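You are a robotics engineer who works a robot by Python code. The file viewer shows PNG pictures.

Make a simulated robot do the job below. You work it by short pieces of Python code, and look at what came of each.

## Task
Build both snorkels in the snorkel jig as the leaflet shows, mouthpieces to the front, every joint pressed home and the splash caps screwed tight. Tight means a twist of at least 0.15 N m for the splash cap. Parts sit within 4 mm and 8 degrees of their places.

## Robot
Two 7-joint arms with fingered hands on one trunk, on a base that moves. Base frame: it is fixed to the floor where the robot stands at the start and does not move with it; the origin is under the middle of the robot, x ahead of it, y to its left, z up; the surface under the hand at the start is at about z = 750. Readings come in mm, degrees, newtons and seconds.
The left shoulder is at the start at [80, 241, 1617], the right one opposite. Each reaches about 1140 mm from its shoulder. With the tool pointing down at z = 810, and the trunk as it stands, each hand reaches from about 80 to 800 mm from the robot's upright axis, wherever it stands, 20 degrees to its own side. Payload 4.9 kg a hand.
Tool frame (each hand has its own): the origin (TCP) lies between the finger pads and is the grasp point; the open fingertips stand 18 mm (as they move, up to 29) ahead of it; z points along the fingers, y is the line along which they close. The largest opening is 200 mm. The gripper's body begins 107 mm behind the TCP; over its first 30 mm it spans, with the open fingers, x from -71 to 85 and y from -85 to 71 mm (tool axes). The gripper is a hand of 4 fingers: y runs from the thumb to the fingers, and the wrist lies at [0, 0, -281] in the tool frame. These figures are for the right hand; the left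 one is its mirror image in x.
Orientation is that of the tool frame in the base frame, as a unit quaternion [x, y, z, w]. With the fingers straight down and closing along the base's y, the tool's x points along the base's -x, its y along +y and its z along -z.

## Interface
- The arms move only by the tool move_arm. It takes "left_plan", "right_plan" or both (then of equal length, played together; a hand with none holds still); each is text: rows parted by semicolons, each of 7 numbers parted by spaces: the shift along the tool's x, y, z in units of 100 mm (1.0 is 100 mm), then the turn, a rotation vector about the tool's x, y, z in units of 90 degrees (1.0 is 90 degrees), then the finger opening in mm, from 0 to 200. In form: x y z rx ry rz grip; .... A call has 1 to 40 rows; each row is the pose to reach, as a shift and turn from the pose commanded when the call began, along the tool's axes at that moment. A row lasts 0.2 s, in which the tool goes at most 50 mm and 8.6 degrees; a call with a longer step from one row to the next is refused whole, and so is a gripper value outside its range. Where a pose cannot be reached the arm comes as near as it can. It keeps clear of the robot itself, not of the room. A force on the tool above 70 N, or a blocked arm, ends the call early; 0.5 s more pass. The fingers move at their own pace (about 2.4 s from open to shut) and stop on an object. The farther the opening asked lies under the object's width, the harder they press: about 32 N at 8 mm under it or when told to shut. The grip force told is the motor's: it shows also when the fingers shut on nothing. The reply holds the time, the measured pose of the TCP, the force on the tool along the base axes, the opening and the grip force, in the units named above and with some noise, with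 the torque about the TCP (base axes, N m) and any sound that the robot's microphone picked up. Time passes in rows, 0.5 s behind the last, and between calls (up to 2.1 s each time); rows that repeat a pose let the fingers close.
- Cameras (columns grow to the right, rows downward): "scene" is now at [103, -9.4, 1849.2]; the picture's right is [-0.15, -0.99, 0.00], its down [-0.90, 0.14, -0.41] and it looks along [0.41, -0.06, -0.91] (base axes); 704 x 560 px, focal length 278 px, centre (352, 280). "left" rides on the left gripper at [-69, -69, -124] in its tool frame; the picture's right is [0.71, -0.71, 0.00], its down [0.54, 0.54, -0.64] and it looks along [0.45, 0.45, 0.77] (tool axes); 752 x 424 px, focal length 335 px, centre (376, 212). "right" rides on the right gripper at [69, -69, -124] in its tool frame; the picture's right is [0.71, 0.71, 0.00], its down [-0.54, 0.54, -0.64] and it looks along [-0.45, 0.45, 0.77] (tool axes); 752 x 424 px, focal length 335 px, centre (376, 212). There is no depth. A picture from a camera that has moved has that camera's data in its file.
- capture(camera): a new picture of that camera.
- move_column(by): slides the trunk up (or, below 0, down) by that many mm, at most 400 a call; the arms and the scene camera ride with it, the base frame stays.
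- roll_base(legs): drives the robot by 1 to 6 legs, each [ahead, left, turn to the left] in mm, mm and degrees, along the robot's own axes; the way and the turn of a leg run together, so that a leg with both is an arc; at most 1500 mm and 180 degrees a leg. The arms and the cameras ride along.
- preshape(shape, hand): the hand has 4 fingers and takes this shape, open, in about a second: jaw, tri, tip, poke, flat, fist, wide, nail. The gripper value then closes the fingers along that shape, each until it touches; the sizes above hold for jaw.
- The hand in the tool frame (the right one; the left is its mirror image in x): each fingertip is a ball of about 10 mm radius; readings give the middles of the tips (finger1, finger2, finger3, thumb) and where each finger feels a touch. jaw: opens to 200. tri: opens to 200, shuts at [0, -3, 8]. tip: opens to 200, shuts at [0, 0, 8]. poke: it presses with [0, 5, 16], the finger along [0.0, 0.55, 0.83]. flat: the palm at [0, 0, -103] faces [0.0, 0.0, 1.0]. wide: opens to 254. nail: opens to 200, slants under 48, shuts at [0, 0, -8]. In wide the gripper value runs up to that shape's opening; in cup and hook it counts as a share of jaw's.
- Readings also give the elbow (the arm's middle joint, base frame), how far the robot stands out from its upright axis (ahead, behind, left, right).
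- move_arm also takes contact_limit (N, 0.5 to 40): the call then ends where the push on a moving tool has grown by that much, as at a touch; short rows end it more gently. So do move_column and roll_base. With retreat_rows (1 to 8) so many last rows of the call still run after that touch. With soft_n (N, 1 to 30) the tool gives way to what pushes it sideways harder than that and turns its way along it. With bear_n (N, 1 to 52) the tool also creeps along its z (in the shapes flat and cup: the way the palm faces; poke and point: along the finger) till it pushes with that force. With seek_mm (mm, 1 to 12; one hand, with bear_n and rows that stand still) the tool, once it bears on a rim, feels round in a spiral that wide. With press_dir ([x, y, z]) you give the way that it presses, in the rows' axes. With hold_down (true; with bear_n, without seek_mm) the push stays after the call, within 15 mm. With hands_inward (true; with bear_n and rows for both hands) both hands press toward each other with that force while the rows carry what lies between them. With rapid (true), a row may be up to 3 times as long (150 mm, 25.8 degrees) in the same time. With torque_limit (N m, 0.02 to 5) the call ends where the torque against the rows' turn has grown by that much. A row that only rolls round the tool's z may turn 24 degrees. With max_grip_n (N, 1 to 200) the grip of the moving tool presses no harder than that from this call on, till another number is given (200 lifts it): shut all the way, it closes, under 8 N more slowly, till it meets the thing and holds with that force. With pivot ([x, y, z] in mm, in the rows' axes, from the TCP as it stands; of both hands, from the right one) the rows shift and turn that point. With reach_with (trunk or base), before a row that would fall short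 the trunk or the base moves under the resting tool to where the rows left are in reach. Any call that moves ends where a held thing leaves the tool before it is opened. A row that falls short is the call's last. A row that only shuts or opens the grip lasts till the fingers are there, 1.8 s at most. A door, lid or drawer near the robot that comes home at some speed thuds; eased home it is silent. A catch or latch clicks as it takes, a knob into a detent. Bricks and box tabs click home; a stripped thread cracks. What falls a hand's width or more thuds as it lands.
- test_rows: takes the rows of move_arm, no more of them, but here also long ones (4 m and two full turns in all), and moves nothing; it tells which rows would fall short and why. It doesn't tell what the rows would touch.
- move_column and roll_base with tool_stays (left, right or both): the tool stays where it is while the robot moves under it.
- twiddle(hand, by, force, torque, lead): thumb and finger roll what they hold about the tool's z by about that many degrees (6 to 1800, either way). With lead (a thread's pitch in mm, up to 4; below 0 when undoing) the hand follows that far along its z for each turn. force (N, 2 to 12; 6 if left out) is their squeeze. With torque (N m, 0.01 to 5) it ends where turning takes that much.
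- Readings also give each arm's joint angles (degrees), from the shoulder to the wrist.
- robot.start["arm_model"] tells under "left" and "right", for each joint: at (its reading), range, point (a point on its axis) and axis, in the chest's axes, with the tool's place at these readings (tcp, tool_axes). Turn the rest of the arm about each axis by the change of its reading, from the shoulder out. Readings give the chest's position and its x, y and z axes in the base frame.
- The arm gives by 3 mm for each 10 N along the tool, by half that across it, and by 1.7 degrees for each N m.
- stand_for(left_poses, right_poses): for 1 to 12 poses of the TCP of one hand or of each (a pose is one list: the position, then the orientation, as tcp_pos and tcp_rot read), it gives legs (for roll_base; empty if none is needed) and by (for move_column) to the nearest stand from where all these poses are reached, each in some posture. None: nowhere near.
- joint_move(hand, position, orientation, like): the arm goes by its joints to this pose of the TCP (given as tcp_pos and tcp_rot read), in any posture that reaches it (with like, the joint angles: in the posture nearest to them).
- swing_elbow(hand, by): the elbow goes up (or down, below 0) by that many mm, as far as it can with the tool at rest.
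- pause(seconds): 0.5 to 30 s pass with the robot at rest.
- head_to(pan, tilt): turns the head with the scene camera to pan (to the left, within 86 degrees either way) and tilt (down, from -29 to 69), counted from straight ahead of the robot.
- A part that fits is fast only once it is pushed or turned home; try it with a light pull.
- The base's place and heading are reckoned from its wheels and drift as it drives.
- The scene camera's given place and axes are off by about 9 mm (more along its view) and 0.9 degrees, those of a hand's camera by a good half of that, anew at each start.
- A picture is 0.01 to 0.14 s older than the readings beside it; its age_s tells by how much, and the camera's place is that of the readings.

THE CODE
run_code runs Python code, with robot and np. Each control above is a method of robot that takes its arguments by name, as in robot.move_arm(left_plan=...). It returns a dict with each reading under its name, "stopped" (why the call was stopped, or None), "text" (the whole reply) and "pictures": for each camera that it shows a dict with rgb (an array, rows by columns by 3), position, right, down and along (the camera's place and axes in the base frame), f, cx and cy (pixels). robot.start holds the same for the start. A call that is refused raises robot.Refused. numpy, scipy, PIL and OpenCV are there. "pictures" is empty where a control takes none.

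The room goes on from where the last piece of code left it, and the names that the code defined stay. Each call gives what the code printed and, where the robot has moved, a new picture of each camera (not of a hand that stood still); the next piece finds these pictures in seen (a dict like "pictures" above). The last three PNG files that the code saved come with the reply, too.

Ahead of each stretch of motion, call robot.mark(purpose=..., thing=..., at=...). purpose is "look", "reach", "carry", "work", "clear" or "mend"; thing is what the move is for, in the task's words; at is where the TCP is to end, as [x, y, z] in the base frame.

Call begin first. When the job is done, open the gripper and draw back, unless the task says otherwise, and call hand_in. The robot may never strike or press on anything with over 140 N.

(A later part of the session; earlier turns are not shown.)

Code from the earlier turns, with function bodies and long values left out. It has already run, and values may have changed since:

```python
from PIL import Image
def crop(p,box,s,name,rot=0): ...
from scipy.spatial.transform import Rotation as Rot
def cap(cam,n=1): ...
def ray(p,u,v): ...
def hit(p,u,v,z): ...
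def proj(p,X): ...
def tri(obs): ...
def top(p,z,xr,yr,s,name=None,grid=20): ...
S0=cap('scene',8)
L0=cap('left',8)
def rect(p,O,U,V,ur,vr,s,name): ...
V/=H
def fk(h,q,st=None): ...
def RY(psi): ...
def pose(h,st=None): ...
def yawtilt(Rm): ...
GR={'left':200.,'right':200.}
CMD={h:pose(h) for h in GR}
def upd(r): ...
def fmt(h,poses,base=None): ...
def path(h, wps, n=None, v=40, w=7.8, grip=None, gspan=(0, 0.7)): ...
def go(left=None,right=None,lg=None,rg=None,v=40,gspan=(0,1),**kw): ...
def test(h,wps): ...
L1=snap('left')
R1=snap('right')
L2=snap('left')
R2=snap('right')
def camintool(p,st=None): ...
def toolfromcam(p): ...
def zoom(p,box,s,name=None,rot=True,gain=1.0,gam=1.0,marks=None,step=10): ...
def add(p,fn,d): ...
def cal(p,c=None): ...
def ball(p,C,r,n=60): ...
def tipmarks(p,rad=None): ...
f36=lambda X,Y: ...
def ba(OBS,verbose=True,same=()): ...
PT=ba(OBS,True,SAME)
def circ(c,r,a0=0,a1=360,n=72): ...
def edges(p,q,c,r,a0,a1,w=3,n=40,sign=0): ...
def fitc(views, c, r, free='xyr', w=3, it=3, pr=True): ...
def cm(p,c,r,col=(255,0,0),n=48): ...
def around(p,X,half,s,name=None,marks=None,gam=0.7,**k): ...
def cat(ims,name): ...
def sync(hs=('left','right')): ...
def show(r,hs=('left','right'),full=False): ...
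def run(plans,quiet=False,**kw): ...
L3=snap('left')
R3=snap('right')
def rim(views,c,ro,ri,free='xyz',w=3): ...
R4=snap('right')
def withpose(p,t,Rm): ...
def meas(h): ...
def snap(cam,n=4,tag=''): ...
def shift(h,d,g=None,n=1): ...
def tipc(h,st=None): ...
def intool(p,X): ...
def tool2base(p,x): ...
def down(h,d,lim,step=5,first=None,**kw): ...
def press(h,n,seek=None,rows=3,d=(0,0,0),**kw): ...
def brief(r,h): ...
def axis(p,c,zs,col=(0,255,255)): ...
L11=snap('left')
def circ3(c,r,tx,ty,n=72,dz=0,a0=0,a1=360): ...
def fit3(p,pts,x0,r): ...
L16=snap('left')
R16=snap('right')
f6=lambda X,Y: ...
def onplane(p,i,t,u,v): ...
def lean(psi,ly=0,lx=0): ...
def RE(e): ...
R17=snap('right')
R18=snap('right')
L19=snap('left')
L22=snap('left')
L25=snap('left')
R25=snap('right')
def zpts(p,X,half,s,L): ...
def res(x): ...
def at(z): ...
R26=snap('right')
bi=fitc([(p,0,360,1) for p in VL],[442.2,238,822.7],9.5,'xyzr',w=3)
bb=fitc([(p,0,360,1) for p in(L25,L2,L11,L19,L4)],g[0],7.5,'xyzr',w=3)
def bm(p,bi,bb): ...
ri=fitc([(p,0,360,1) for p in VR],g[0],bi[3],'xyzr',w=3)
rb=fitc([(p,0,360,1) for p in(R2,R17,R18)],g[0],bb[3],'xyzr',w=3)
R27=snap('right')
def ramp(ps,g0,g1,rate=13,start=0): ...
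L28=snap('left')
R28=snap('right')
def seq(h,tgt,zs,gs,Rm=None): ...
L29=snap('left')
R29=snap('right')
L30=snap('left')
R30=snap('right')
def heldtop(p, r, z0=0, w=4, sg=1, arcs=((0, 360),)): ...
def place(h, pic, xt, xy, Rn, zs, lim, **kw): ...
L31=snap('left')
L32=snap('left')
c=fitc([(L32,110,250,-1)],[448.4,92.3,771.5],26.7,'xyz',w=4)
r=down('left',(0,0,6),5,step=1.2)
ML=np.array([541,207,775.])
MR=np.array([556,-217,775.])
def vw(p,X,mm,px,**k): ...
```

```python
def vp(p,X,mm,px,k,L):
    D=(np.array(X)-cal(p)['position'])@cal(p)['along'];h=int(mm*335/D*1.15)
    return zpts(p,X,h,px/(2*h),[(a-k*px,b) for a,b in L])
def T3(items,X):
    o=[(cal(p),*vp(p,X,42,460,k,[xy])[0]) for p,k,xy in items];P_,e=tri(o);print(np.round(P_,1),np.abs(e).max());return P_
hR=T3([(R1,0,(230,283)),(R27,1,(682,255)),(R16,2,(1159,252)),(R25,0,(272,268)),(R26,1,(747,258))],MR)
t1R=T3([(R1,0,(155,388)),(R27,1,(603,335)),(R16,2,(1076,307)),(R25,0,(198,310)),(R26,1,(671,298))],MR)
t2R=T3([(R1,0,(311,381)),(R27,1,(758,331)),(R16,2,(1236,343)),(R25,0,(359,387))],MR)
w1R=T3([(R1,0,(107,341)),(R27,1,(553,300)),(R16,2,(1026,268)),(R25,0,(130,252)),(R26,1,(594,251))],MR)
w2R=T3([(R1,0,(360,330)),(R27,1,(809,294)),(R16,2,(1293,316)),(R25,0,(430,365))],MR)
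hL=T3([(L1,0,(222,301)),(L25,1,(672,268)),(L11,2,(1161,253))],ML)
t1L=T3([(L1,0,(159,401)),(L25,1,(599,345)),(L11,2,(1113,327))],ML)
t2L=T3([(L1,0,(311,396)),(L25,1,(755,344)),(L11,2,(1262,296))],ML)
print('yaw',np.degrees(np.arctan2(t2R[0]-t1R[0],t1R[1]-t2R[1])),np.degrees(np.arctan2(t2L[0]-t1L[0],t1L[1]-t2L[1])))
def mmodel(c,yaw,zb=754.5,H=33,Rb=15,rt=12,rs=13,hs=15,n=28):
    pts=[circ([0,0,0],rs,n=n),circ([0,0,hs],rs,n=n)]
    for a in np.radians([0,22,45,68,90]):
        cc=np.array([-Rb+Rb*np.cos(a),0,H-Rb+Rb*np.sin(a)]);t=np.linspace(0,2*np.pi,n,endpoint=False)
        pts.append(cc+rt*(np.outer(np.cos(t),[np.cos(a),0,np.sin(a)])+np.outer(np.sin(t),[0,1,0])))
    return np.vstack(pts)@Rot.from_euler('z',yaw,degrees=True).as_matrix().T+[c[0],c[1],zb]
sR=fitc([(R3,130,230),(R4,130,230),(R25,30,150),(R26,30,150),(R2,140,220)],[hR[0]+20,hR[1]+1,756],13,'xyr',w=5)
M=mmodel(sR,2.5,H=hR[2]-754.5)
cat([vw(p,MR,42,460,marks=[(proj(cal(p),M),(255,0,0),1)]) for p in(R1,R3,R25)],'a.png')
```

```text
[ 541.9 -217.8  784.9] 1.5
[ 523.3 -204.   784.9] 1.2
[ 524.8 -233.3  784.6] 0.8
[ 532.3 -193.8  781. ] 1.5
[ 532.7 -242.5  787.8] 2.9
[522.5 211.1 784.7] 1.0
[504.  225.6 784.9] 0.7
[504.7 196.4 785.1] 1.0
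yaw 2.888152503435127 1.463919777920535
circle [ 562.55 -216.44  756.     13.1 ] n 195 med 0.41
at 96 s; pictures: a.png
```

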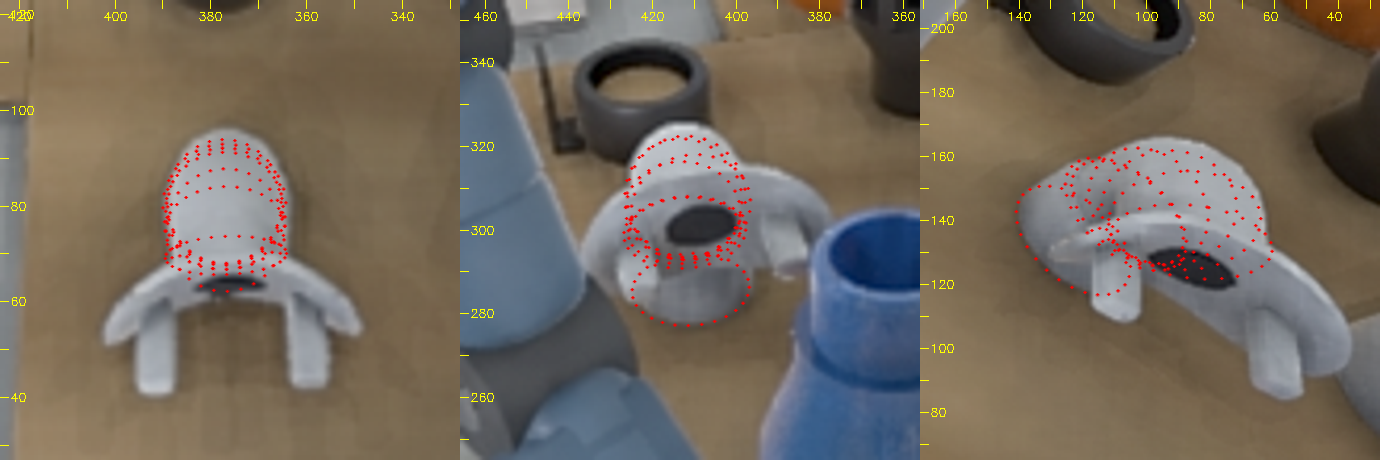

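```python
print('flex');fL=fitc([(p,0,360,1) for p in(L0,L1,L25,L11,L3,L16)],PT['lFlex'],9.7,'xyzr')
g=tri([(cal(R27),309.5,249),(cal(R17),242,315),(cal(R3),329,380),(cal(R2),311,296.5)]);print(g)
fR=fitc([(p,0,360,1) for p in(R27,R17,R3,R2)],g[0],9.7,'xyzr')
fLb=fitc([(p,130,230) for p in(L1,L25,L19,L0)],[*fL[:2],756],15.5,'zr');fRb=fitc([(p,130,230) for p in(R1,R27,R17,R16)],[*fR[:2],756],15.5,'zr')
print('cage');cL=fitc([(p,0,360,1) for p in(L0,L1,L19,L22)],PT['lCage'],15,'xyzr')
g=tri([(cal(R1),490-888/5,260-512/5),(cal(R27),322,275),(cal(R28),321,308)]);print(g)
cR=fitc([(p,0,360,1) for p in(R1,R27,R28)],g[0],15,'xyzr')
print('keeper');kL=fitc([(p,-90,90) for p in(L1,L25,L11,L16,L2,L28)],PT['lKeep'],17,'xyzr');kR=fitc([(p,-90,90) for p in(R1,R27,R16,R2,R28,R25)],PT['rKeep'],17,'xyzr')
sL=fitc([(L3,130,230),(L2,140,220),(L0,-60,100),(L11,130,200)],[543.1,211.9,756],13.1,'xy',w=4)
cat([around(p,[*fL[:2],795],(60,70),3.6,marks=[cm(p,fL[:3],fL[3]),cm(p,[*fL[:2],fLb[2]],fLb[3]),cm(p,cL[:3],cL[3]),axis(p,fL,np.arange(760,841,10))]) for p in(L25,L19,L3)],'a.png')
cat([around(p,[*fR[:2],795],(60,70),3.6,marks=[cm(p,fR[:3],fR[3]),cm(p,[*fR[:2],fRb[2]],fRb[3]),cm(p,cR[:3],cR[3]),axis(p,fR,np.arange(760,841,10))]) for p in(R27,R17,R3)],'b.png')
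```

```text
flex
circle [539.12 284.28 831.82   8.59] n 217 med 0.29
(array([ 564.06207883, -288.14859282,  832.31007226]), [array([-1.7,  1.1]), array([ 1.2, -0.6]), array([-0.3,  0.4]), array([ 1. , -0.3])])
circle [ 565.33 -288.53  831.27    8.69] n 145 med 0.41
circle [539.12 284.28 757.2   15.43] n 138 med 0.2
circle [ 565.33 -288.53  757.18   15.67] n 141 med 0.3
cage
circle [604.71 286.42 804.    14.51] n 130 med 0.23
(array([ 634.79298018, -285.37994245,  799.09815656]), [array([ 0.7, -0.2]), array([2.1, 1.1]), array([-3.1, -0.9])])
circle [ 632.14 -286.29  801.94   14.47] n 92 med 0.18
keeper
circle [606.62 215.68 772.38  15.98] n 171 med 0.36
circle [ 622.19 -214.31  771.44   17.45] n 171 med 0.47
circle [542.82 212.54 756.    13.1 ] n 139 med 0.41
at 96 s; pictures: a.png, b.png
```

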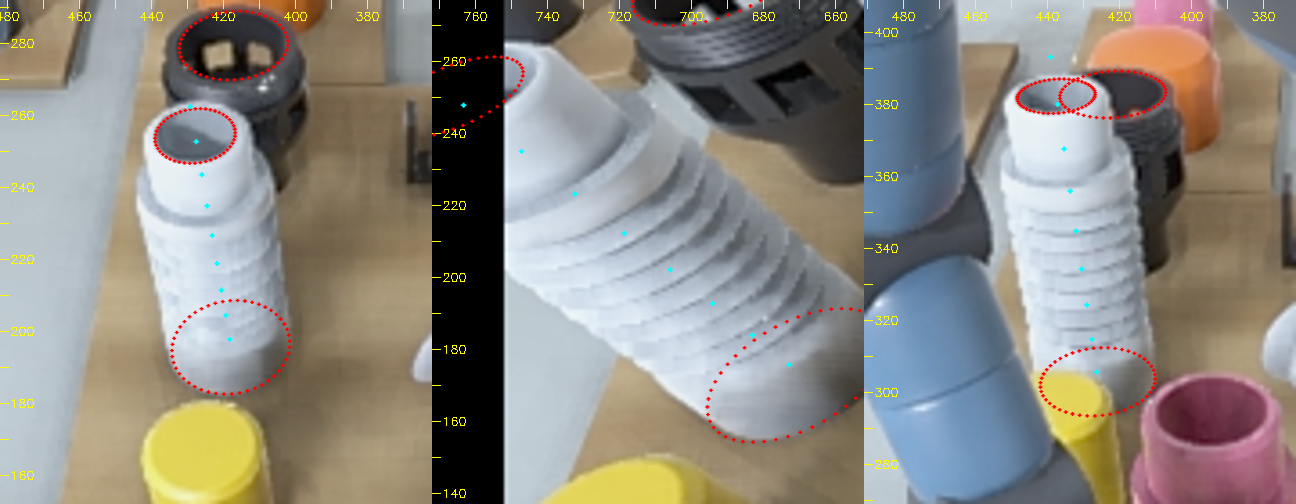

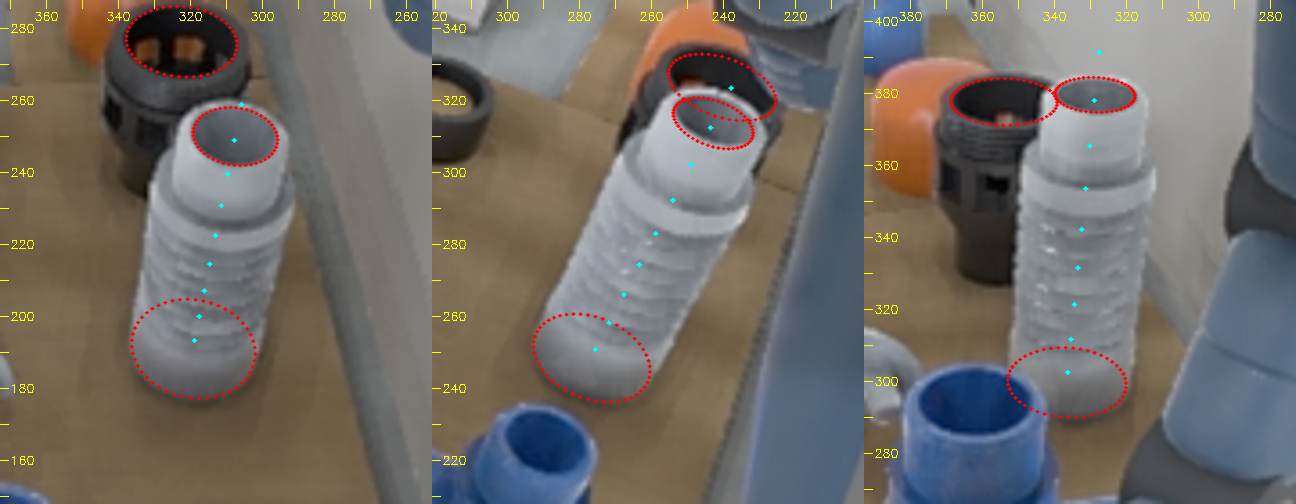

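```python
def handpts(h,shape,rt,side=(146,-12)):
    out=[]
    for i in range(4):
        a=np.pi/2*i;er=np.array([np.cos(a),np.sin(a),0]);ez=np.array([0,0,1.])
        if shape=='tip' and i in(0,2):
            s_,z_=side;J=[(s_,z_),(s_-5,z_-26),(s_-0.36*(s_-55)+0,-66 if s_>135 else -60),(55,-115)]
            if s_<135: J=[(s_,z_),(s_+3,z_-26),(s_-12,-60),(55,-115)]
        else: J=[(rt,8),(rt+19.5,-11.3),(60+0.7*(rt-21),-48),(55,-115)]
        for k in range(3):
            for t in np.linspace(0,1,8):
                r_,z_=np.array(J[k])*(1-t)+np.array(J[k+1])*t
                out.append([*(er*r_+ez*z_),(10.8 if k==0 else 11.8)+(0.8 if i==3 else 0),i])
    for a in np.radians(np.arange(0,360,15)):
        for z_ in(-115,-150): out.append([60*np.cos(a),60*np.sin(a),z_,12,4])
    out.append([0,0,-115,12,4]);out.append([30,0,-115,12,4]);out.append([-30,0,-115,12,4]);out.append([0,30,-115,12,4]);out.append([0,-30,-115,12,4])
    out.append([69,-69,-128,22,5])
    A=np.array(out)
    if h=='left': A[:,0]*=-1
    return A
def dcyl(X,c,r,z0,z1):
    dr=np.linalg.norm(X[:,:2]-np.array(c[:2]),axis=1)-r;dz=np.maximum(X[:,2]-z1,z0-X[:,2])
    return np.where((dr>0)&(dz>0),np.hypot(dr,dz),np.maximum(dr,dz))
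OB={'flexL':[(fL,15.5,750,818),(fL,11.2,750,833.5)],'flexR':[(fR,15.5,750,818),(fR,11.2,750,833.5)],
 'cageL':[(cL,20.5,750,805)],'cageR':[(cR,20.5,750,805)],'keepL':[(kL,18,750,774),(kL[:2]+[0,22],5,750,785)],'keepR':[(kR,18,750,774),(kR[:2]+[0,22],5,750,785)],
 'floatL':[(PT['lFloat'],13.5,750,790)],'floatR':[(PT['rFloat'],13.5,750,790)],
 'capL':[(hit(cal(L1),490-499/5,260-262/5,785),24,750,788)],'capR':[(hit(cal(R1),490-831/5,260-340/5,785),24,750,788)],
 'tubeL':[((757,292),16,750,938)],'tubeR':[((780,-280),16,750,938)]}
NL=np.array([447.5,92.0]);NR=np.array([454.5,-57.2]);JY=2.45
BRL=NL+48*np.array([np.sin(np.radians(JY)),-np.cos(np.radians(JY))]);BRR=NR+48*np.array([np.sin(np.radians(JY)),-np.cos(np.radians(JY))])
OB['bodyL']=[(NL,12.2,750,845),(NL,15,750,829),(NL,25,750,812)];OB['bodyR']=[(NR,12.2,750,845),(NR,15,750,829),(NR,25,750,812)]
LBL=np.array([673.5,215.4,754.5]);LBR=np.array([692.3,-205.3,754.4]);LU=(LBR-LBL)/np.linalg.norm(LBR-LBL);LV=V-LU*(V@LU);LV/=np.linalg.norm(LV);LN=np.cross(LU,LV)
def clear(h,T,Rm,shape,rt,side=(146,-12),skip=(),k=3):
    A=handpts(h,shape,rt,side);X=A[:,:3]@Rm.T+T;res={}
    for n,cs in OB.items():
        if n in skip: continue
        res[n]=min((dcyl(X,*c)-A[:,3]).min() for c in cs)
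    res['board']=(X[:,2]-756.5-A[:,3]).min()
    res['wall']=(X[:,1]-(-350+0.044*(X[:,0]-933))-A[:,3]).min()
    d=X-LBL;u,v,n=d@LU,d@LV,d@LN
    res['leaflet']=(np.sqrt(np.maximum(0,np.maximum(-u,u-421))**2+np.maximum(0,np.maximum(-v,v-300))**2+np.maximum(n,0)**2)-A[:,3]).min()
    return sorted([(round(float(b),1),a) for a,b in res.items()])[:k]
print(LN,OB['capL'],OB['capR'],tri([(cal(L1),397,345),(cal(S0),253.5,235.5)]))
def mtest(h,dpsi,roll,back,gx=-7,gz=29):
    s,yw,br,psi0=(sL,1.5,BRL,-180) if h=='left' else (sR,2.9,BRR,0)
    out=[]
    for c,zb,y_ in((s[:2],756,yw),(br,822.5,JY)):
        Rz=Rot.from_euler('z',y_,degrees=True).as_matrix();Rm=Rz@RE(lean(psi0+dpsi,roll,-back))
        T=np.array([*c,zb])+Rz@[gx,0,gz]-Rm@[0,0,8]
        out.append(min(clear(h,T,Rm,'tip',26)[0],clear(h,T,Rm,'tip',20,(118,5))[0]))
    return out
for h in('left','right'):
    R_=[]
    for dpsi in range(-30,31,5):
        for roll in range(-30,31,5):
            for back in(0,4,8):
                o=mtest(h,dpsi,roll,back);R_.append((min(o[0][0],o[1][0]),dpsi,roll,back,o))
    G=[x for x in R_ if x[0]>3];G.sort(key=lambda x:np.hypot(x[1]*1.3,x[2]))
    print(h);[print(x) for x in G[:10]]
```

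```text
[-0.8888635  -0.03982952  0.4564376 ] [(array([682.79514088, 289.43386638, 785.        ]), 24, 750, 788)] [(array([ 691.66025175, -280.61279146,  785.        ]), 24, 750, 788)] (array([752.31546356, 293.9695138 , 938.21216023]), [array([1. , 0.5]), array([0.3, 0.1])])
left
(4.3, 0, -15, 0, [(4.3, 'flexL'), (6.1, 'bodyL')])
(4.8, 0, -15, 4, [(4.8, 'flexL'), (6.2, 'bodyL')])
(4.1, 0, -15, 8, [(4.1, 'board'), (6.2, 'bodyL')])
(3.8, -5, -15, 0, [(3.8, 'leaflet'), (5.8, 'bodyL')])
(4.3, -5, -15, 4, [(4.3, 'flexL'), (5.9, 'bodyL')])
(4.7, -5, -15, 8, [(4.7, 'flexL'), (6.1, 'bodyL')])
(5.4, 5, -15, 0, [(5.4, 'flexL'), (6.6, 'bodyL')])
(6.1, 5, -15, 4, [(6.1, 'flexL'), (6.6, 'bodyL')])
(3.9, 10, -10, 0, [(3.9, 'flexL'), (5.6, 'bodyL')])
(4.9, 10, -10, 4, [(4.9, 'flexL'), (5.5, 'bodyL')])
right
(3.2, -20, -5, 4, [(3.2, 'capR'), (4.0, 'bodyR')])
(4.3, -20, -5, 8, [(6.1, 'flexR'), (4.3, 'bodyR')])
(4.1, -20, -10, 8, [(4.1, 'flexR'), (6.0, 'bodyR')])
(3.9, 20, 10, 0, [(5.0, 'flexR'), (3.9, 'bodyR')])
(3.5, 20, 10, 4, [(4.5, 'flexR'), (3.5, 'bodyR')])
(3.2, 20, 10, 8, [(4.3, 'flexR'), (3.2, 'bodyR')])
(4.1, -25, 0, 8, [(5.8, 'board'), (4.1, 'bodyR')])
(3.5, -25, -5, 8, [(3.5, 'capR'), (5.3, 'bodyR')])
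(4.7, 25, 5, 0, [(4.7, 'flexR'), (7.4, 'bodyR')])
(3.8, 25, 5, 4, [(3.8, 'flexR'), (7.1, 'bodyR')])
at 96 s; pictures: none, as the robot has not moved
```

```python
def offn(dpsi,roll,back,gx,gz):
    d=RE(lean(dpsi,roll,-back))[:,1];a=np.arctan2(gz-18.5,gx+12);t=np.array([-np.sin(a),0,np.cos(a)])
    return round(float(np.degrees(np.arcsin(abs(d@t)))),1)
for h in('left','right'):
    R_=[]
    for gx,gz in((-4,27.5),(-7,29.5),(-9,30.2)):
        for dpsi in range(-24,25,4):
            for roll in range(-24,25,4):
                for back in(3,7):
                    f=offn(dpsi,roll,back,gx,gz)
                    if f<15:
                        o=mtest(h,dpsi,roll,back,gx,gz);R_.append((min(o[0][0],o[1][0]),f,gx,gz,dpsi,roll,back,o))
    G=sorted(R_,key=lambda x:-(x[0]-0.12*x[1]))
    print(h);[print(x) for x in G[:12]]
```

```text
left
(8.6, 0.2, -7, 29.5, -12, -20, 7, [(8.6, 'flexL'), (8.7, 'bodyL')])
(9.7, 9.7, -9, 30.2, 4, -20, 3, [(9.7, 'flexL'), (10.0, 'bodyL')])
(9.4, 7.9, -9, 30.2, -16, -20, 7, [(9.4, 'flexL'), (9.5, 'bodyL')])
(10.0, 13.5, -9, 30.2, 8, -20, 3, [(10.0, 'board'), (10.5, 'bodyL')])
(8.8, 3.6, -7, 29.5, -16, -20, 7, [(8.8, 'board'), (8.9, 'bodyL')])
(8.4, 0.4, -9, 30.2, -8, -20, 7, [(8.4, 'flexL'), (9.4, 'bodyL')])
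(8.7, 3.4, -9, 30.2, -4, -20, 7, [(8.7, 'flexL'), (9.5, 'bodyL')])
(8.3, 0.7, -9, 30.2, -8, -24, 3, [(8.3, 'board'), (10.9, 'bodyL')])
(8.7, 4.1, -9, 30.2, -12, -20, 7, [(8.7, 'flexL'), (9.4, 'bodyL')])
(9.5, 11.6, -9, 30.2, -20, -20, 7, [(9.5, 'board'), (9.8, 'bodyL')])
(8.7, 5.9, -9, 30.2, 0, -20, 3, [(8.7, 'flexL'), (9.6, 'bodyL')])
(8.2, 1.8, -9, 30.2, -8, -20, 3, [(8.2, 'flexL'), (9.1, 'bodyL')])
right
(4.9, 14.3, -9, 30.2, -20, -12, 7, [(4.9, 'flexR'), (7.5, 'bodyR')])
(4.8, 14.4, -7, 29.5, 24, 12, 7, [(7.6, 'flexR'), (4.8, 'bodyR')])
(4.4, 12.9, -7, 29.5, -20, -8, 7, [(4.4, 'flexR'), (5.5, 'bodyR')])
(4.5, 14.3, -9, 30.2, 20, 12, 7, [(5.5, 'flexR'), (4.5, 'bodyR')])
(4.3, 14.9, -7, 29.5, -20, -4, 7, [(6.0, 'flexR'), (4.3, 'bodyR')])
(4.1, 13.4, -9, 30.2, -16, -4, 7, [(4.1, 'flexR'), (4.2, 'bodyR')])
(4.1, 14.2, -7, 29.5, 24, 16, 3, [(10.7, 'flexR'), (4.1, 'bodyR')])
(3.7, 12.5, -7, 29.5, 24, 16, 7, [(10.3, 'flexR'), (3.7, 'bodyR')])
(3.4, 10.2, -4, 27.5, -20, -4, 7, [(3.4, 'flexR'), (3.4, 'bodyR')])
(3.7, 12.9, -9, 30.2, -20, -16, 7, [(3.7, 'flexR'), (9.0, 'bodyR')])
(3.8, 14.1, -9, 30.2, 24, 24, 7, [(8.0, 'board'), (3.8, 'bodyR')])
(3.4, 11.5, -4, 27.5, 24, 8, 3, [(6.3, 'flexR'), (3.4, 'bodyR')])
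at 96 s; pictures: none, as the robot has not moved
```

```python
def leave(h,g,up=(1,4,16),d=(0,0)):
    p,Rm=CMD[h];return [(p+[d[0],d[1],u],Rm,g) for u in up]
def then(h,pre,wps,n=None,**k):
    base=CMD[h];g0=GR[h];CMD[h]=(pre[-1][0],pre[-1][1]);GR[h]=pre[-1][2]
    out=path(h,wps,n if n in(None,'?') else n-len(pre),**k);CMD[h]=base;GR[h]=g0
    return out+len(pre) if n=='?' else pre+out
def hold(h,n,g=None): return [(CMD[h][0],CMD[h][1],GR[h] if g is None else g)]*n
def both(fl,fr):
    n=max(fl('?'),fr('?'));return {'left':fl(n),'right':fr(n)}
sync()
robot.mark(purpose='carry',thing='blue body',at=[455,-57.5,880])
pre=leave('left',44,(0,2,16))
pl=both(lambda n:then('left',pre,[((455,105,885),-138),((520,195,885),lean(-172,-6,-3))],n,v=36),
        lambda n:then('right',hold('right',3),[((462,-130,892),-42.8),((455.3,-58,884),-42.8)],n,v=30))
r=run(pl)
robot.mark(purpose='reach',thing='mouthpiece',at=[520,195,885])
r=upd(robot.preshape(shape='tip',hand='left'));GR['left']=200.
L33=snap('left');R33=snap('right')
y=heldtop(R33,9.55)
bt=fitc([(R33,115,245)],tool2base(R33,[0,0,y[2]+63.9]),24.5,'xy');print(intool(R33,bt))
c=fitc([(R33,110,250,-1)],[455,-57.2,774.5],26.7,'xy');c2=fitc([(R33,140,220,-1)],[455.5,-57.2,786.2],17,'xy');print(intool(R33,c),intool(R33,c2))
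cat([around(R33,tool2base(R33,[0,0,50]),(95,85),5,marks=[cm(R33,c[:3],26.7),cm(R33,c2[:3],17),cm(R33,bt[:3],24.5)])],'a.png')
```

```text
left err [ 1.9  0.4 -0.2]
right err [1.6 2.1 0.2]
t 99.8 stopped: None chest [4.4, -0.1, 1617.0]
left pos [521.9 195.4 884.8] rpy [-5.62, 3.79, -172.36] F [-0.7, -0.3, -0.2] T [0.03, -0.07, -0.02] w 44.2 g 0.1
   tips [[-31.1, -1.4, 8.6], [-0.5, 31.1, 8.0], [31.2, 0.4, 7.6], [0.4, -31.7, 7.9]] elbow [92.6, 241.8, 1169.0] q [-14.6, -3.2, 4.3, 98.6, -6.2, -93.4, -72.4]
right pos [456.9 -55.9 884.2] rpy [0.27, -0.09, -43.03] F [-0.1, -0.9, -0.7] T [0.0, 0.02, 0.02] w 19.5 g 27.5
   tips [[19.4, -0.4, 7.2], [0.7, 20.5, 7.9], [-17.7, 0.4, 6.4], [0.5, -17.8, 7.1]] elbow [76.5, -228.9, 1167.6] q [-6.7, -5.5, -17.7, 100.7, -1.7, -95.1, -22.7]
  * right_touch [[14.9, 0.3, 12.7], [-0.2, 14.0, 8.7], [-13.4, -0.2, 12.0], [1.0, -11.0, 8.3]]
free [ 1.24  0.5  -0.82] on axis [ 0.88  0.87 -0.14] r 9.6
circle [457.2  -55.58 820.34  24.5 ] n 38 med 0.2
[ 0.16  0.3  63.76]
circle [455.34 -56.73 774.5   26.7 ] n 40 med 0.1
Traceback (most recent call last):
  File "code68", line 22, in <module>
    c=fitc([(R33,110,250,-1)],[455,-57.2,774.5],26.7,'xy');c2=fitc([(R33,140,220,-1)],[455.5,-57.2,786.2],17,'xy');print(intool(R33,c),intool(R33,c2))
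                                                              ~~~~^^^^^^^^^^^^^^^^^^^^^^^^^^^^^^^^^^^^^^^^^^^^^^^^
  File "code14", line 38, in fitc
    s=least_squares(res,x[idx],loss='cauchy',f_scale=0.3);x[idx]=s.x
  File "code14", line 37, in res
    return np.concatenate(o)
           ~~~~~~~~~~~~~~^^^
ValueError: need at least one array to concatenate
at 101 s; pictures: scene, right, left
```

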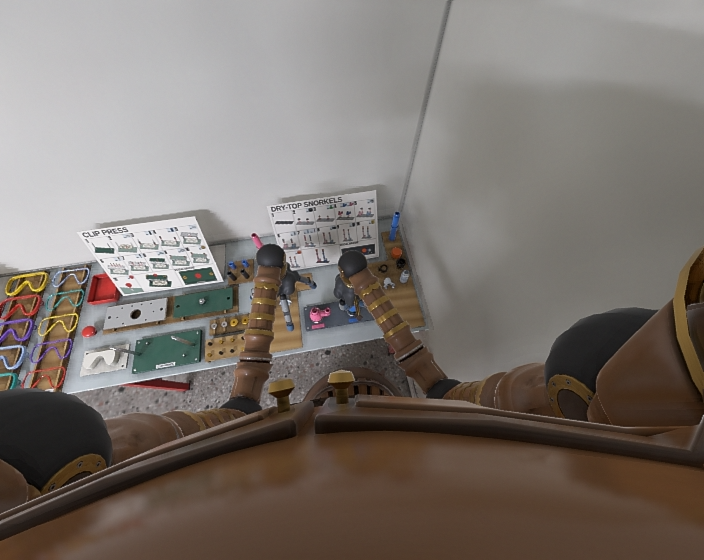

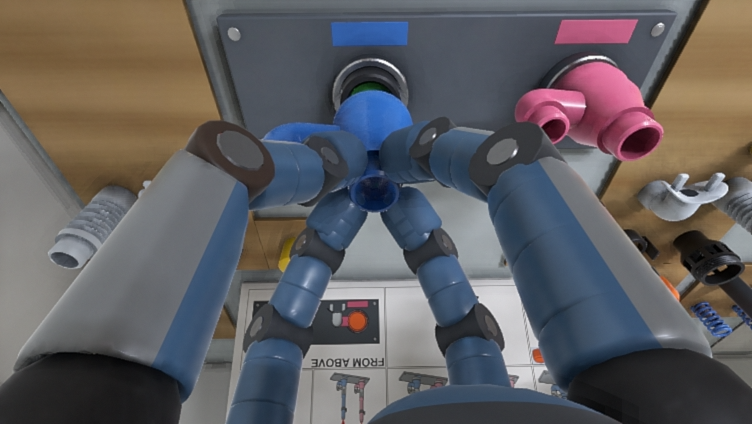

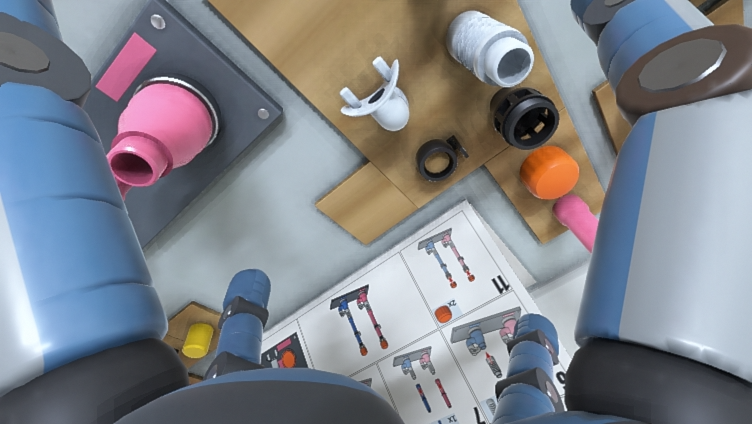

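```python
def byaw(p,m,b,dz=0):
    a=fitc([(p,0,360,1)],[m[0],m[1],821.8+dz],9.6,'xy',pr=False,w=4);b_=fitc([(p,0,360,1)],[b[0],b[1],813.8+dz],7.35,'xy',pr=False,w=4)
    print(np.round(a[:2],1),np.round(b_[:2],1),'yaw',round(np.degrees(np.arctan2(b_[0]-a[0],a[1]-b_[1])),1),'d',round(np.linalg.norm(a[:2]-b_[:2]),1));return a,b_
for p in(L25,L2,L11,L19): byaw(p,bi,bb)
for p in(R27,R2,R17,R18): byaw(p,ri,rb)
a,b_=byaw(R33,NL,BRL,22)
a2=fitc([(R33,0,360,1),(L33,0,360,1)],a[:3],9.6,'xyz',w=4)
cat([around(R33,[450,70,820],(85,60),5,marks=[cm(R33,a[:3],9.6),cm(R33,b_[:3],7.35)])],'a.png')
zoom(R33,(250,40,450,220),5,'b.png',gam=0.6,marks=[cm(R33,c[:3],26.7),cm(R33,bt[:3],24.5)]);
```

```text
[442.1 237.7] [444.7 189.9] yaw 3.1 d 47.8
[442.4 237.9] [445.3 190.2] yaw 3.5 d 47.8
[440.9 236.7] [443.7 188.7] yaw 3.3 d 48.0
[442.4 236.3] [444.9 189.3] yaw 3.0 d 47.2
[ 476.2 -240.2] [ 475.2 -288. ] yaw -1.2 d 47.8
[ 476.4 -241.4] [ 476.1 -289.5] yaw -0.4 d 48.1
[ 476.5 -240.2] [ 476.  -288.2] yaw -0.6 d 48.0
[ 475.3 -240. ] [ 475.5 -287.5] yaw 0.3 d 47.5
[448.8  90.6] [447.   44.1] yaw -2.2 d 46.6
circle [449.79  92.93 841.36   9.6 ] n 76 med 0.18
at 101 s; pictures: a.png, b.png
```

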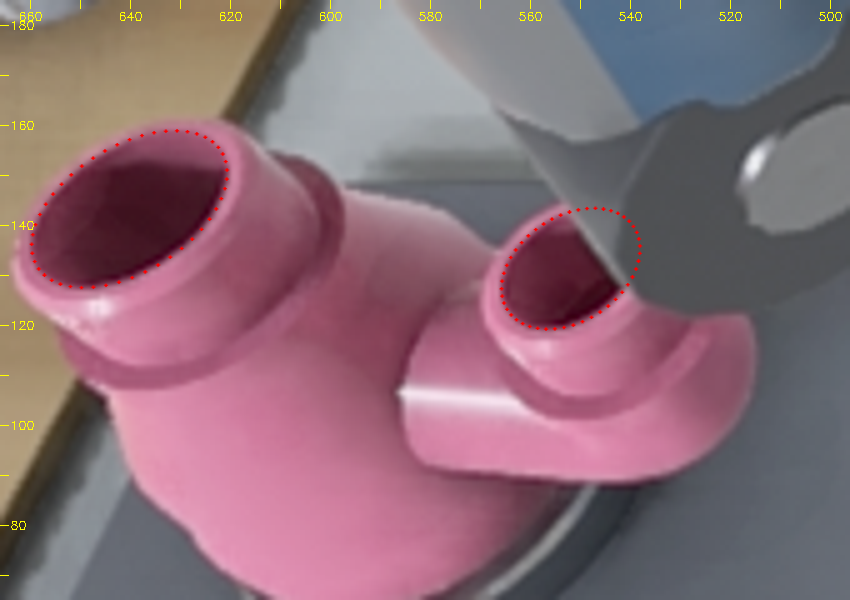

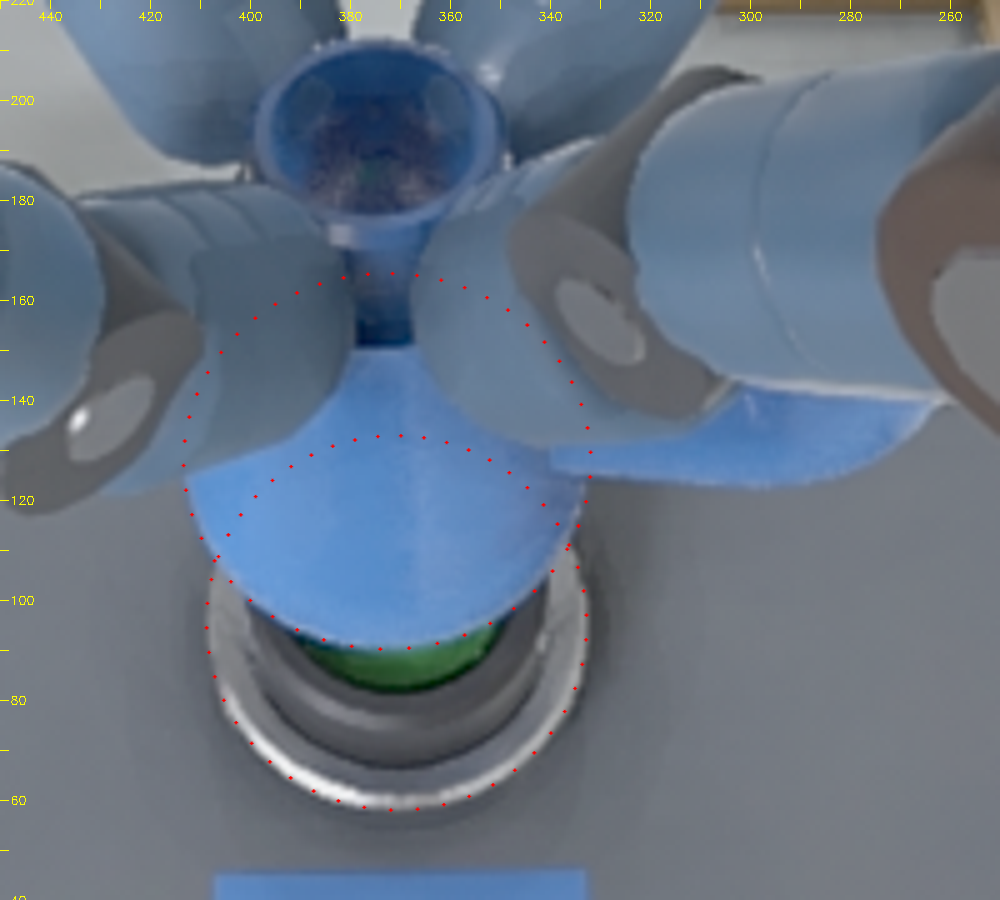

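```python
for dz in(22,20,18): byaw(R33,NL,BRL,dz)
for p,uv in((R33,[(234.5,34),(658,29.5)]),(R30,[(421.5,19.5)]),(R25,[(233,118.5)]),(L31,[(446.5,54),(46,170.5)]),(R16,[(365.5,85),(339.5,173),(598,240)]),(L30,[(431.5,33),(5.5,33.5),(77,143.5)])):
    print([np.round(hit(cal(p),*x,764),1).tolist() for x in uv])
S33=snap('scene',8)
top(cal(S33),835,(410,500),(10,130),8,'a.png',10)
top(cal(R33),812,(410,500),(10,130),8,'b.png',10)
top(cal(R33),820,(410,500),(-130,-10),8,'c.png',10);
```

```text
[448.8  90.6] [447.   44.1] yaw -2.2 d 46.6
[449.8  92.5] [447.9  45.4] yaw -2.3 d 47.1
[447.4  93.9] [448.8  46.7] yaw 1.7 d 47.2
[[419.8, -146.3, 764.0], [407.8, 130.2, 764.0]]
[[418.8, -149.2, 764.0]]
[[498.5, -143.1, 764.0]]
[[405.9, 130.8, 764.0], [496.3, -140.4, 764.0]]
[[418.4, -148.5, 764.0], [497.3, -144.6, 764.0], [484.8, 129.7, 764.0]]
[[406.2, 130.8, 764.0], [417.7, -144.9, 764.0], [496.7, -140.4, 764.0]]
at 101 s; pictures: a.png, b.png, c.png
```

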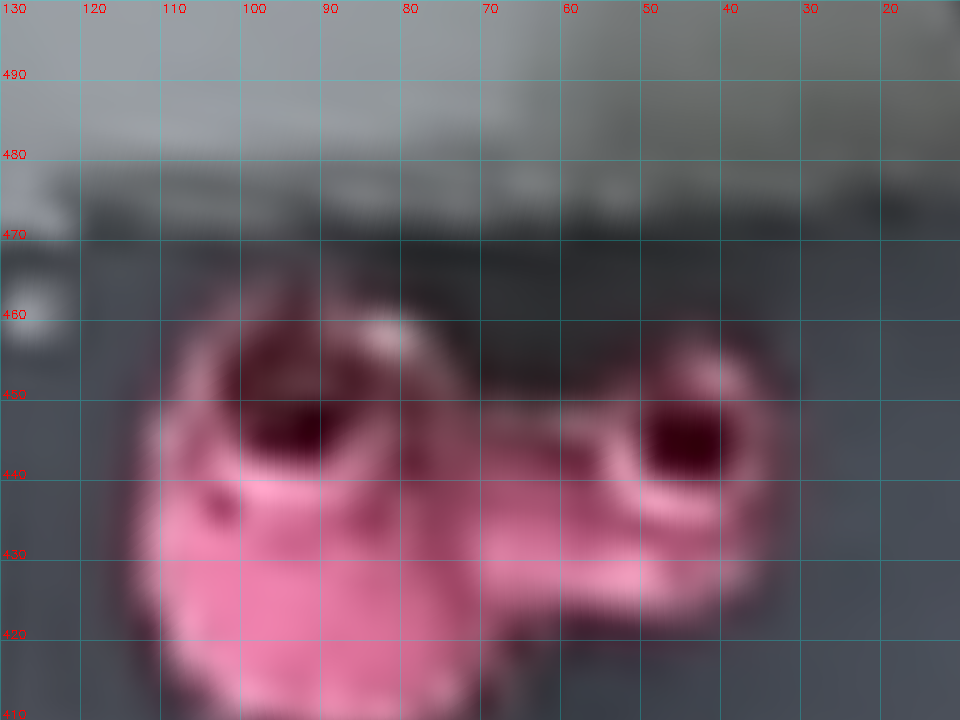

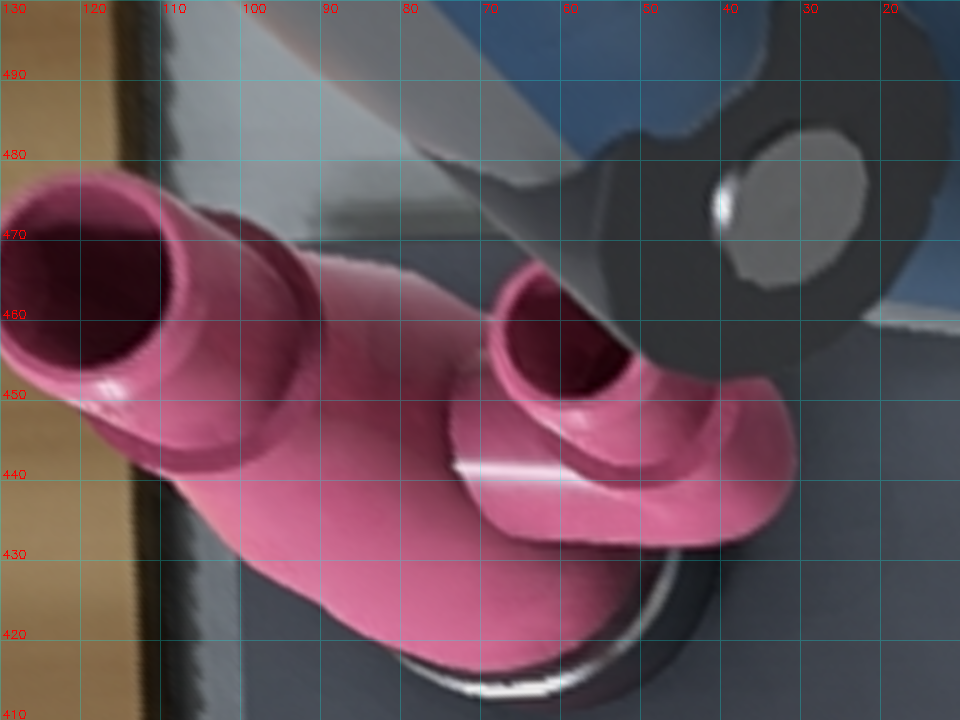

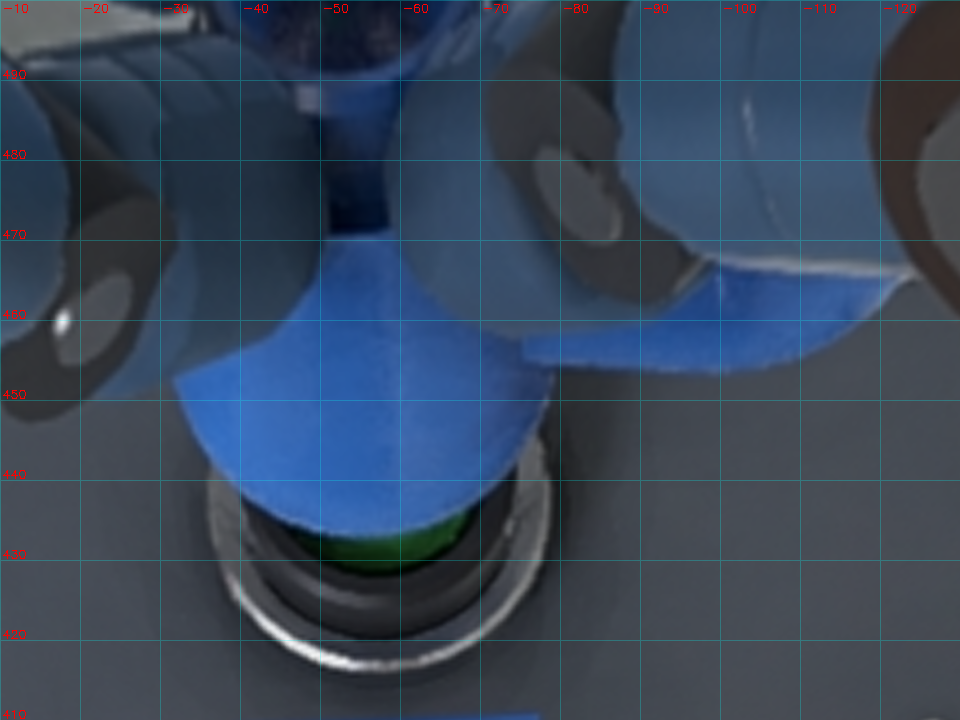

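```python
def bview(p,c,ztop,name=None,s=7):
    q=cal(p);zb=ztop-40
    im=top(q,zb,(c[0]-35,c[0]+15),(c[1]-70,c[1]-10),s,None,10);return im
ims=[bview(L25,(442.1,237.7),821.8),bview(L28,(442.9,237.3),821.8)]
for p in(L29,L30,L31,L32):
    t=tool2base(p,[0,0,-0.8]);ims.append(bview(p,t,t[2]))
Image.fromarray(np.vstack([np.hstack([i[:349,:419] for i in ims[:3]]),np.hstack([i[:349,:419] for i in ims[3:]])])).save('a.png')
ims=[bview(R27,(476.2,-240.2),821.8),bview(R28,(476.8,-240.2),821.8)]
for p in(R29,R30,R33):
    t=tool2base(p,[0,0,-0.3]);ims.append(bview(p,t,t[2]))
ims.append(bview(R33,(449.8,92.5),841.8))
Image.fromarray(np.vstack([np.hstack([i[:349,:419] for i in ims[:3]]),np.hstack([i[:349,:419] for i in ims[3:]])])).save('b.png')
```

```text
at 101 s; pictures: a.png, b.png
```

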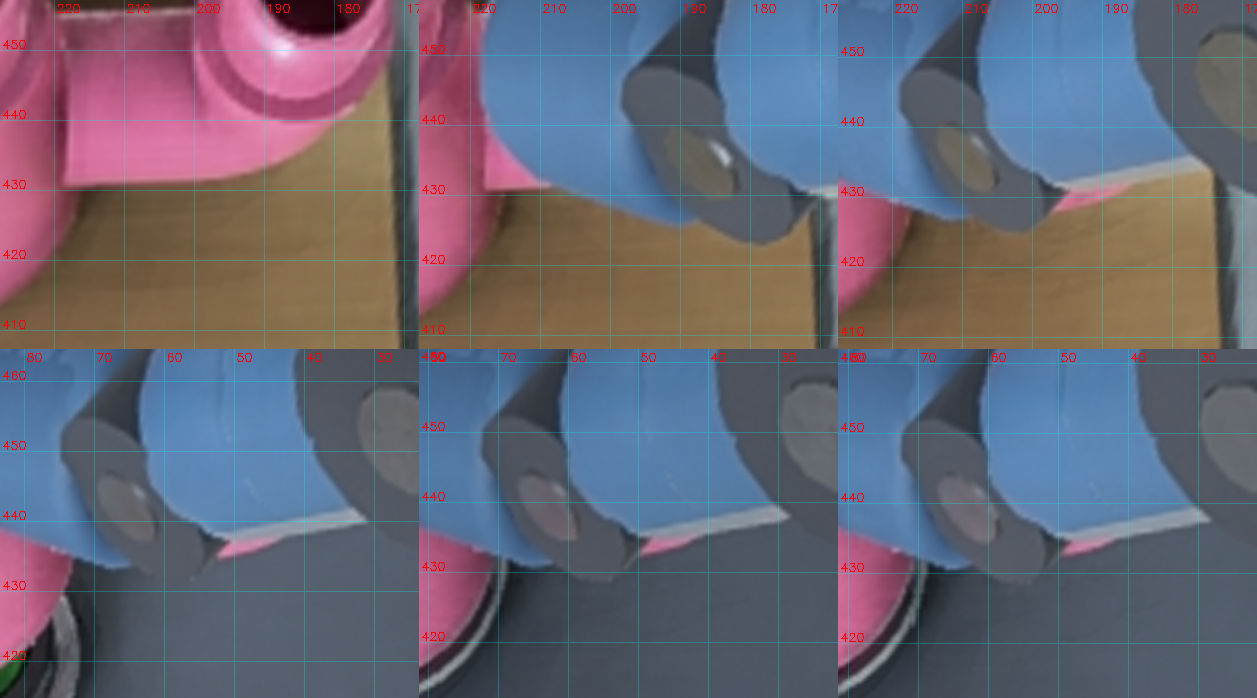

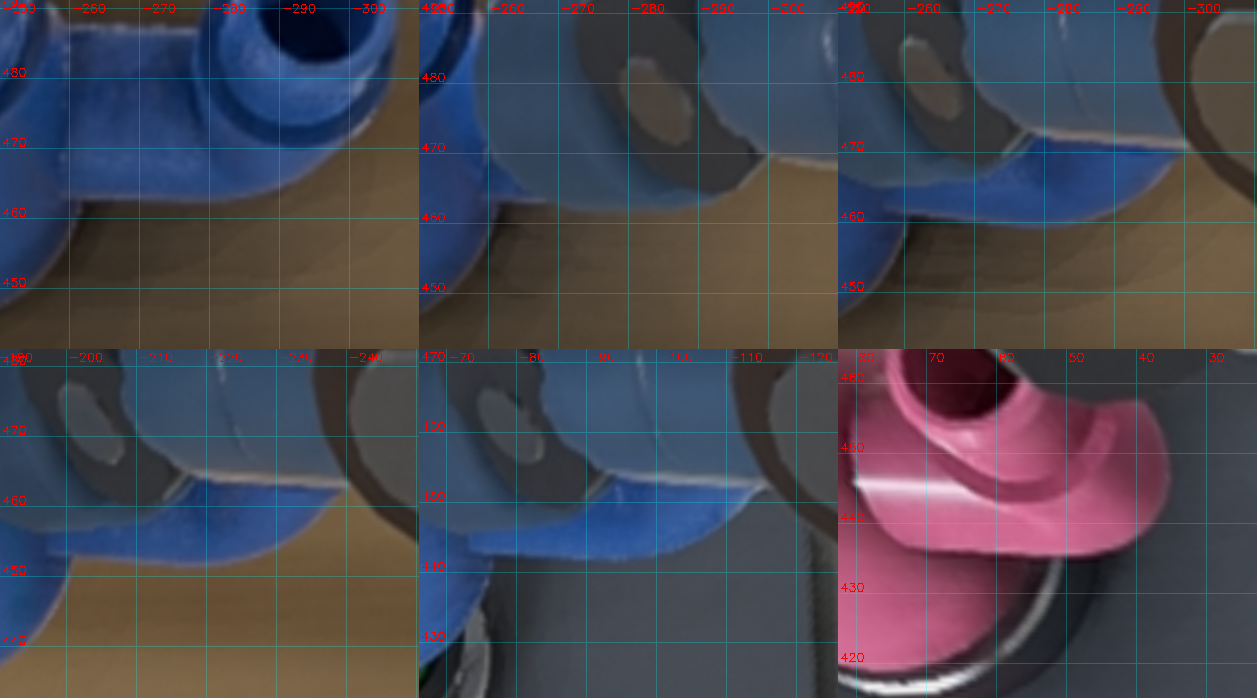

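```python
robot.mark(purpose='carry',thing='blue body',at=[455.2,-56.8,843])
r=place('right',R33,[0.16,0.3,67.3],(455.2,-56.8),RY(-38.6),[813,808,803,798,793,789,785,782,779,776,773,770,767,764],12)
R34=snap('right')
t=tool2base(R34,[0,0,-0.3]);print(t)
cat([bview(R34,t,t[2]),bview(R34,(449.8,92.5),841.8)],'b.png')
cat([around(R34,tool2base(R34,[0,0,60]),(70,60),7,marks=[cm(R34,[455.2,-56.8,774.5],26.7)])],'a.png')
```

```text
t 103.9 stopped: stopped in row 13 (right hand): the force on the tool changed by as much as was asked; the commanded pose now lies on the row's line, as far along as the tool got chest [4.7, -0.4, 1616.8]
right pos [454.3 -58.2 843.6] rpy [0.27, -0.03, -38.04] F [0.3, -1.2, -0.7] T [0.09, -0.02, 0.03] w 19.5 g 27.7
   tips [[19.4, -0.4, 7.2], [-0.7, 18.3, 7.4], [-17.7, 0.4, 6.4], [0.2, -17.1, 8.7]] elbow [76.5, -228.9, 1167.6] q [-7.0, -5.5, -17.2, 95.2, -1.6, -89.5, -27.7]
  * right_touch [[14.9, 0.7, 13.2], [-0.7, 14.5, 11.0], [-13.8, -0.9, 11.9], [0.8, -11.7, 8.1]]
  * heard snap
  * stopped in row 13 (right hand) the force on the tool changed by as much as was asked; the commanded pose now lies on the row's line, as far along as the tool got
['heard: snap', "stopped in row 13 (right hand): the force on the tool changed by as much as was asked; the commanded pose now lies on the row's line, as far along as the tool got"]
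[454.28739566 -58.22953341 843.93306224]
at 104 s; pictures: scene, right, left, b.png, a.png
```

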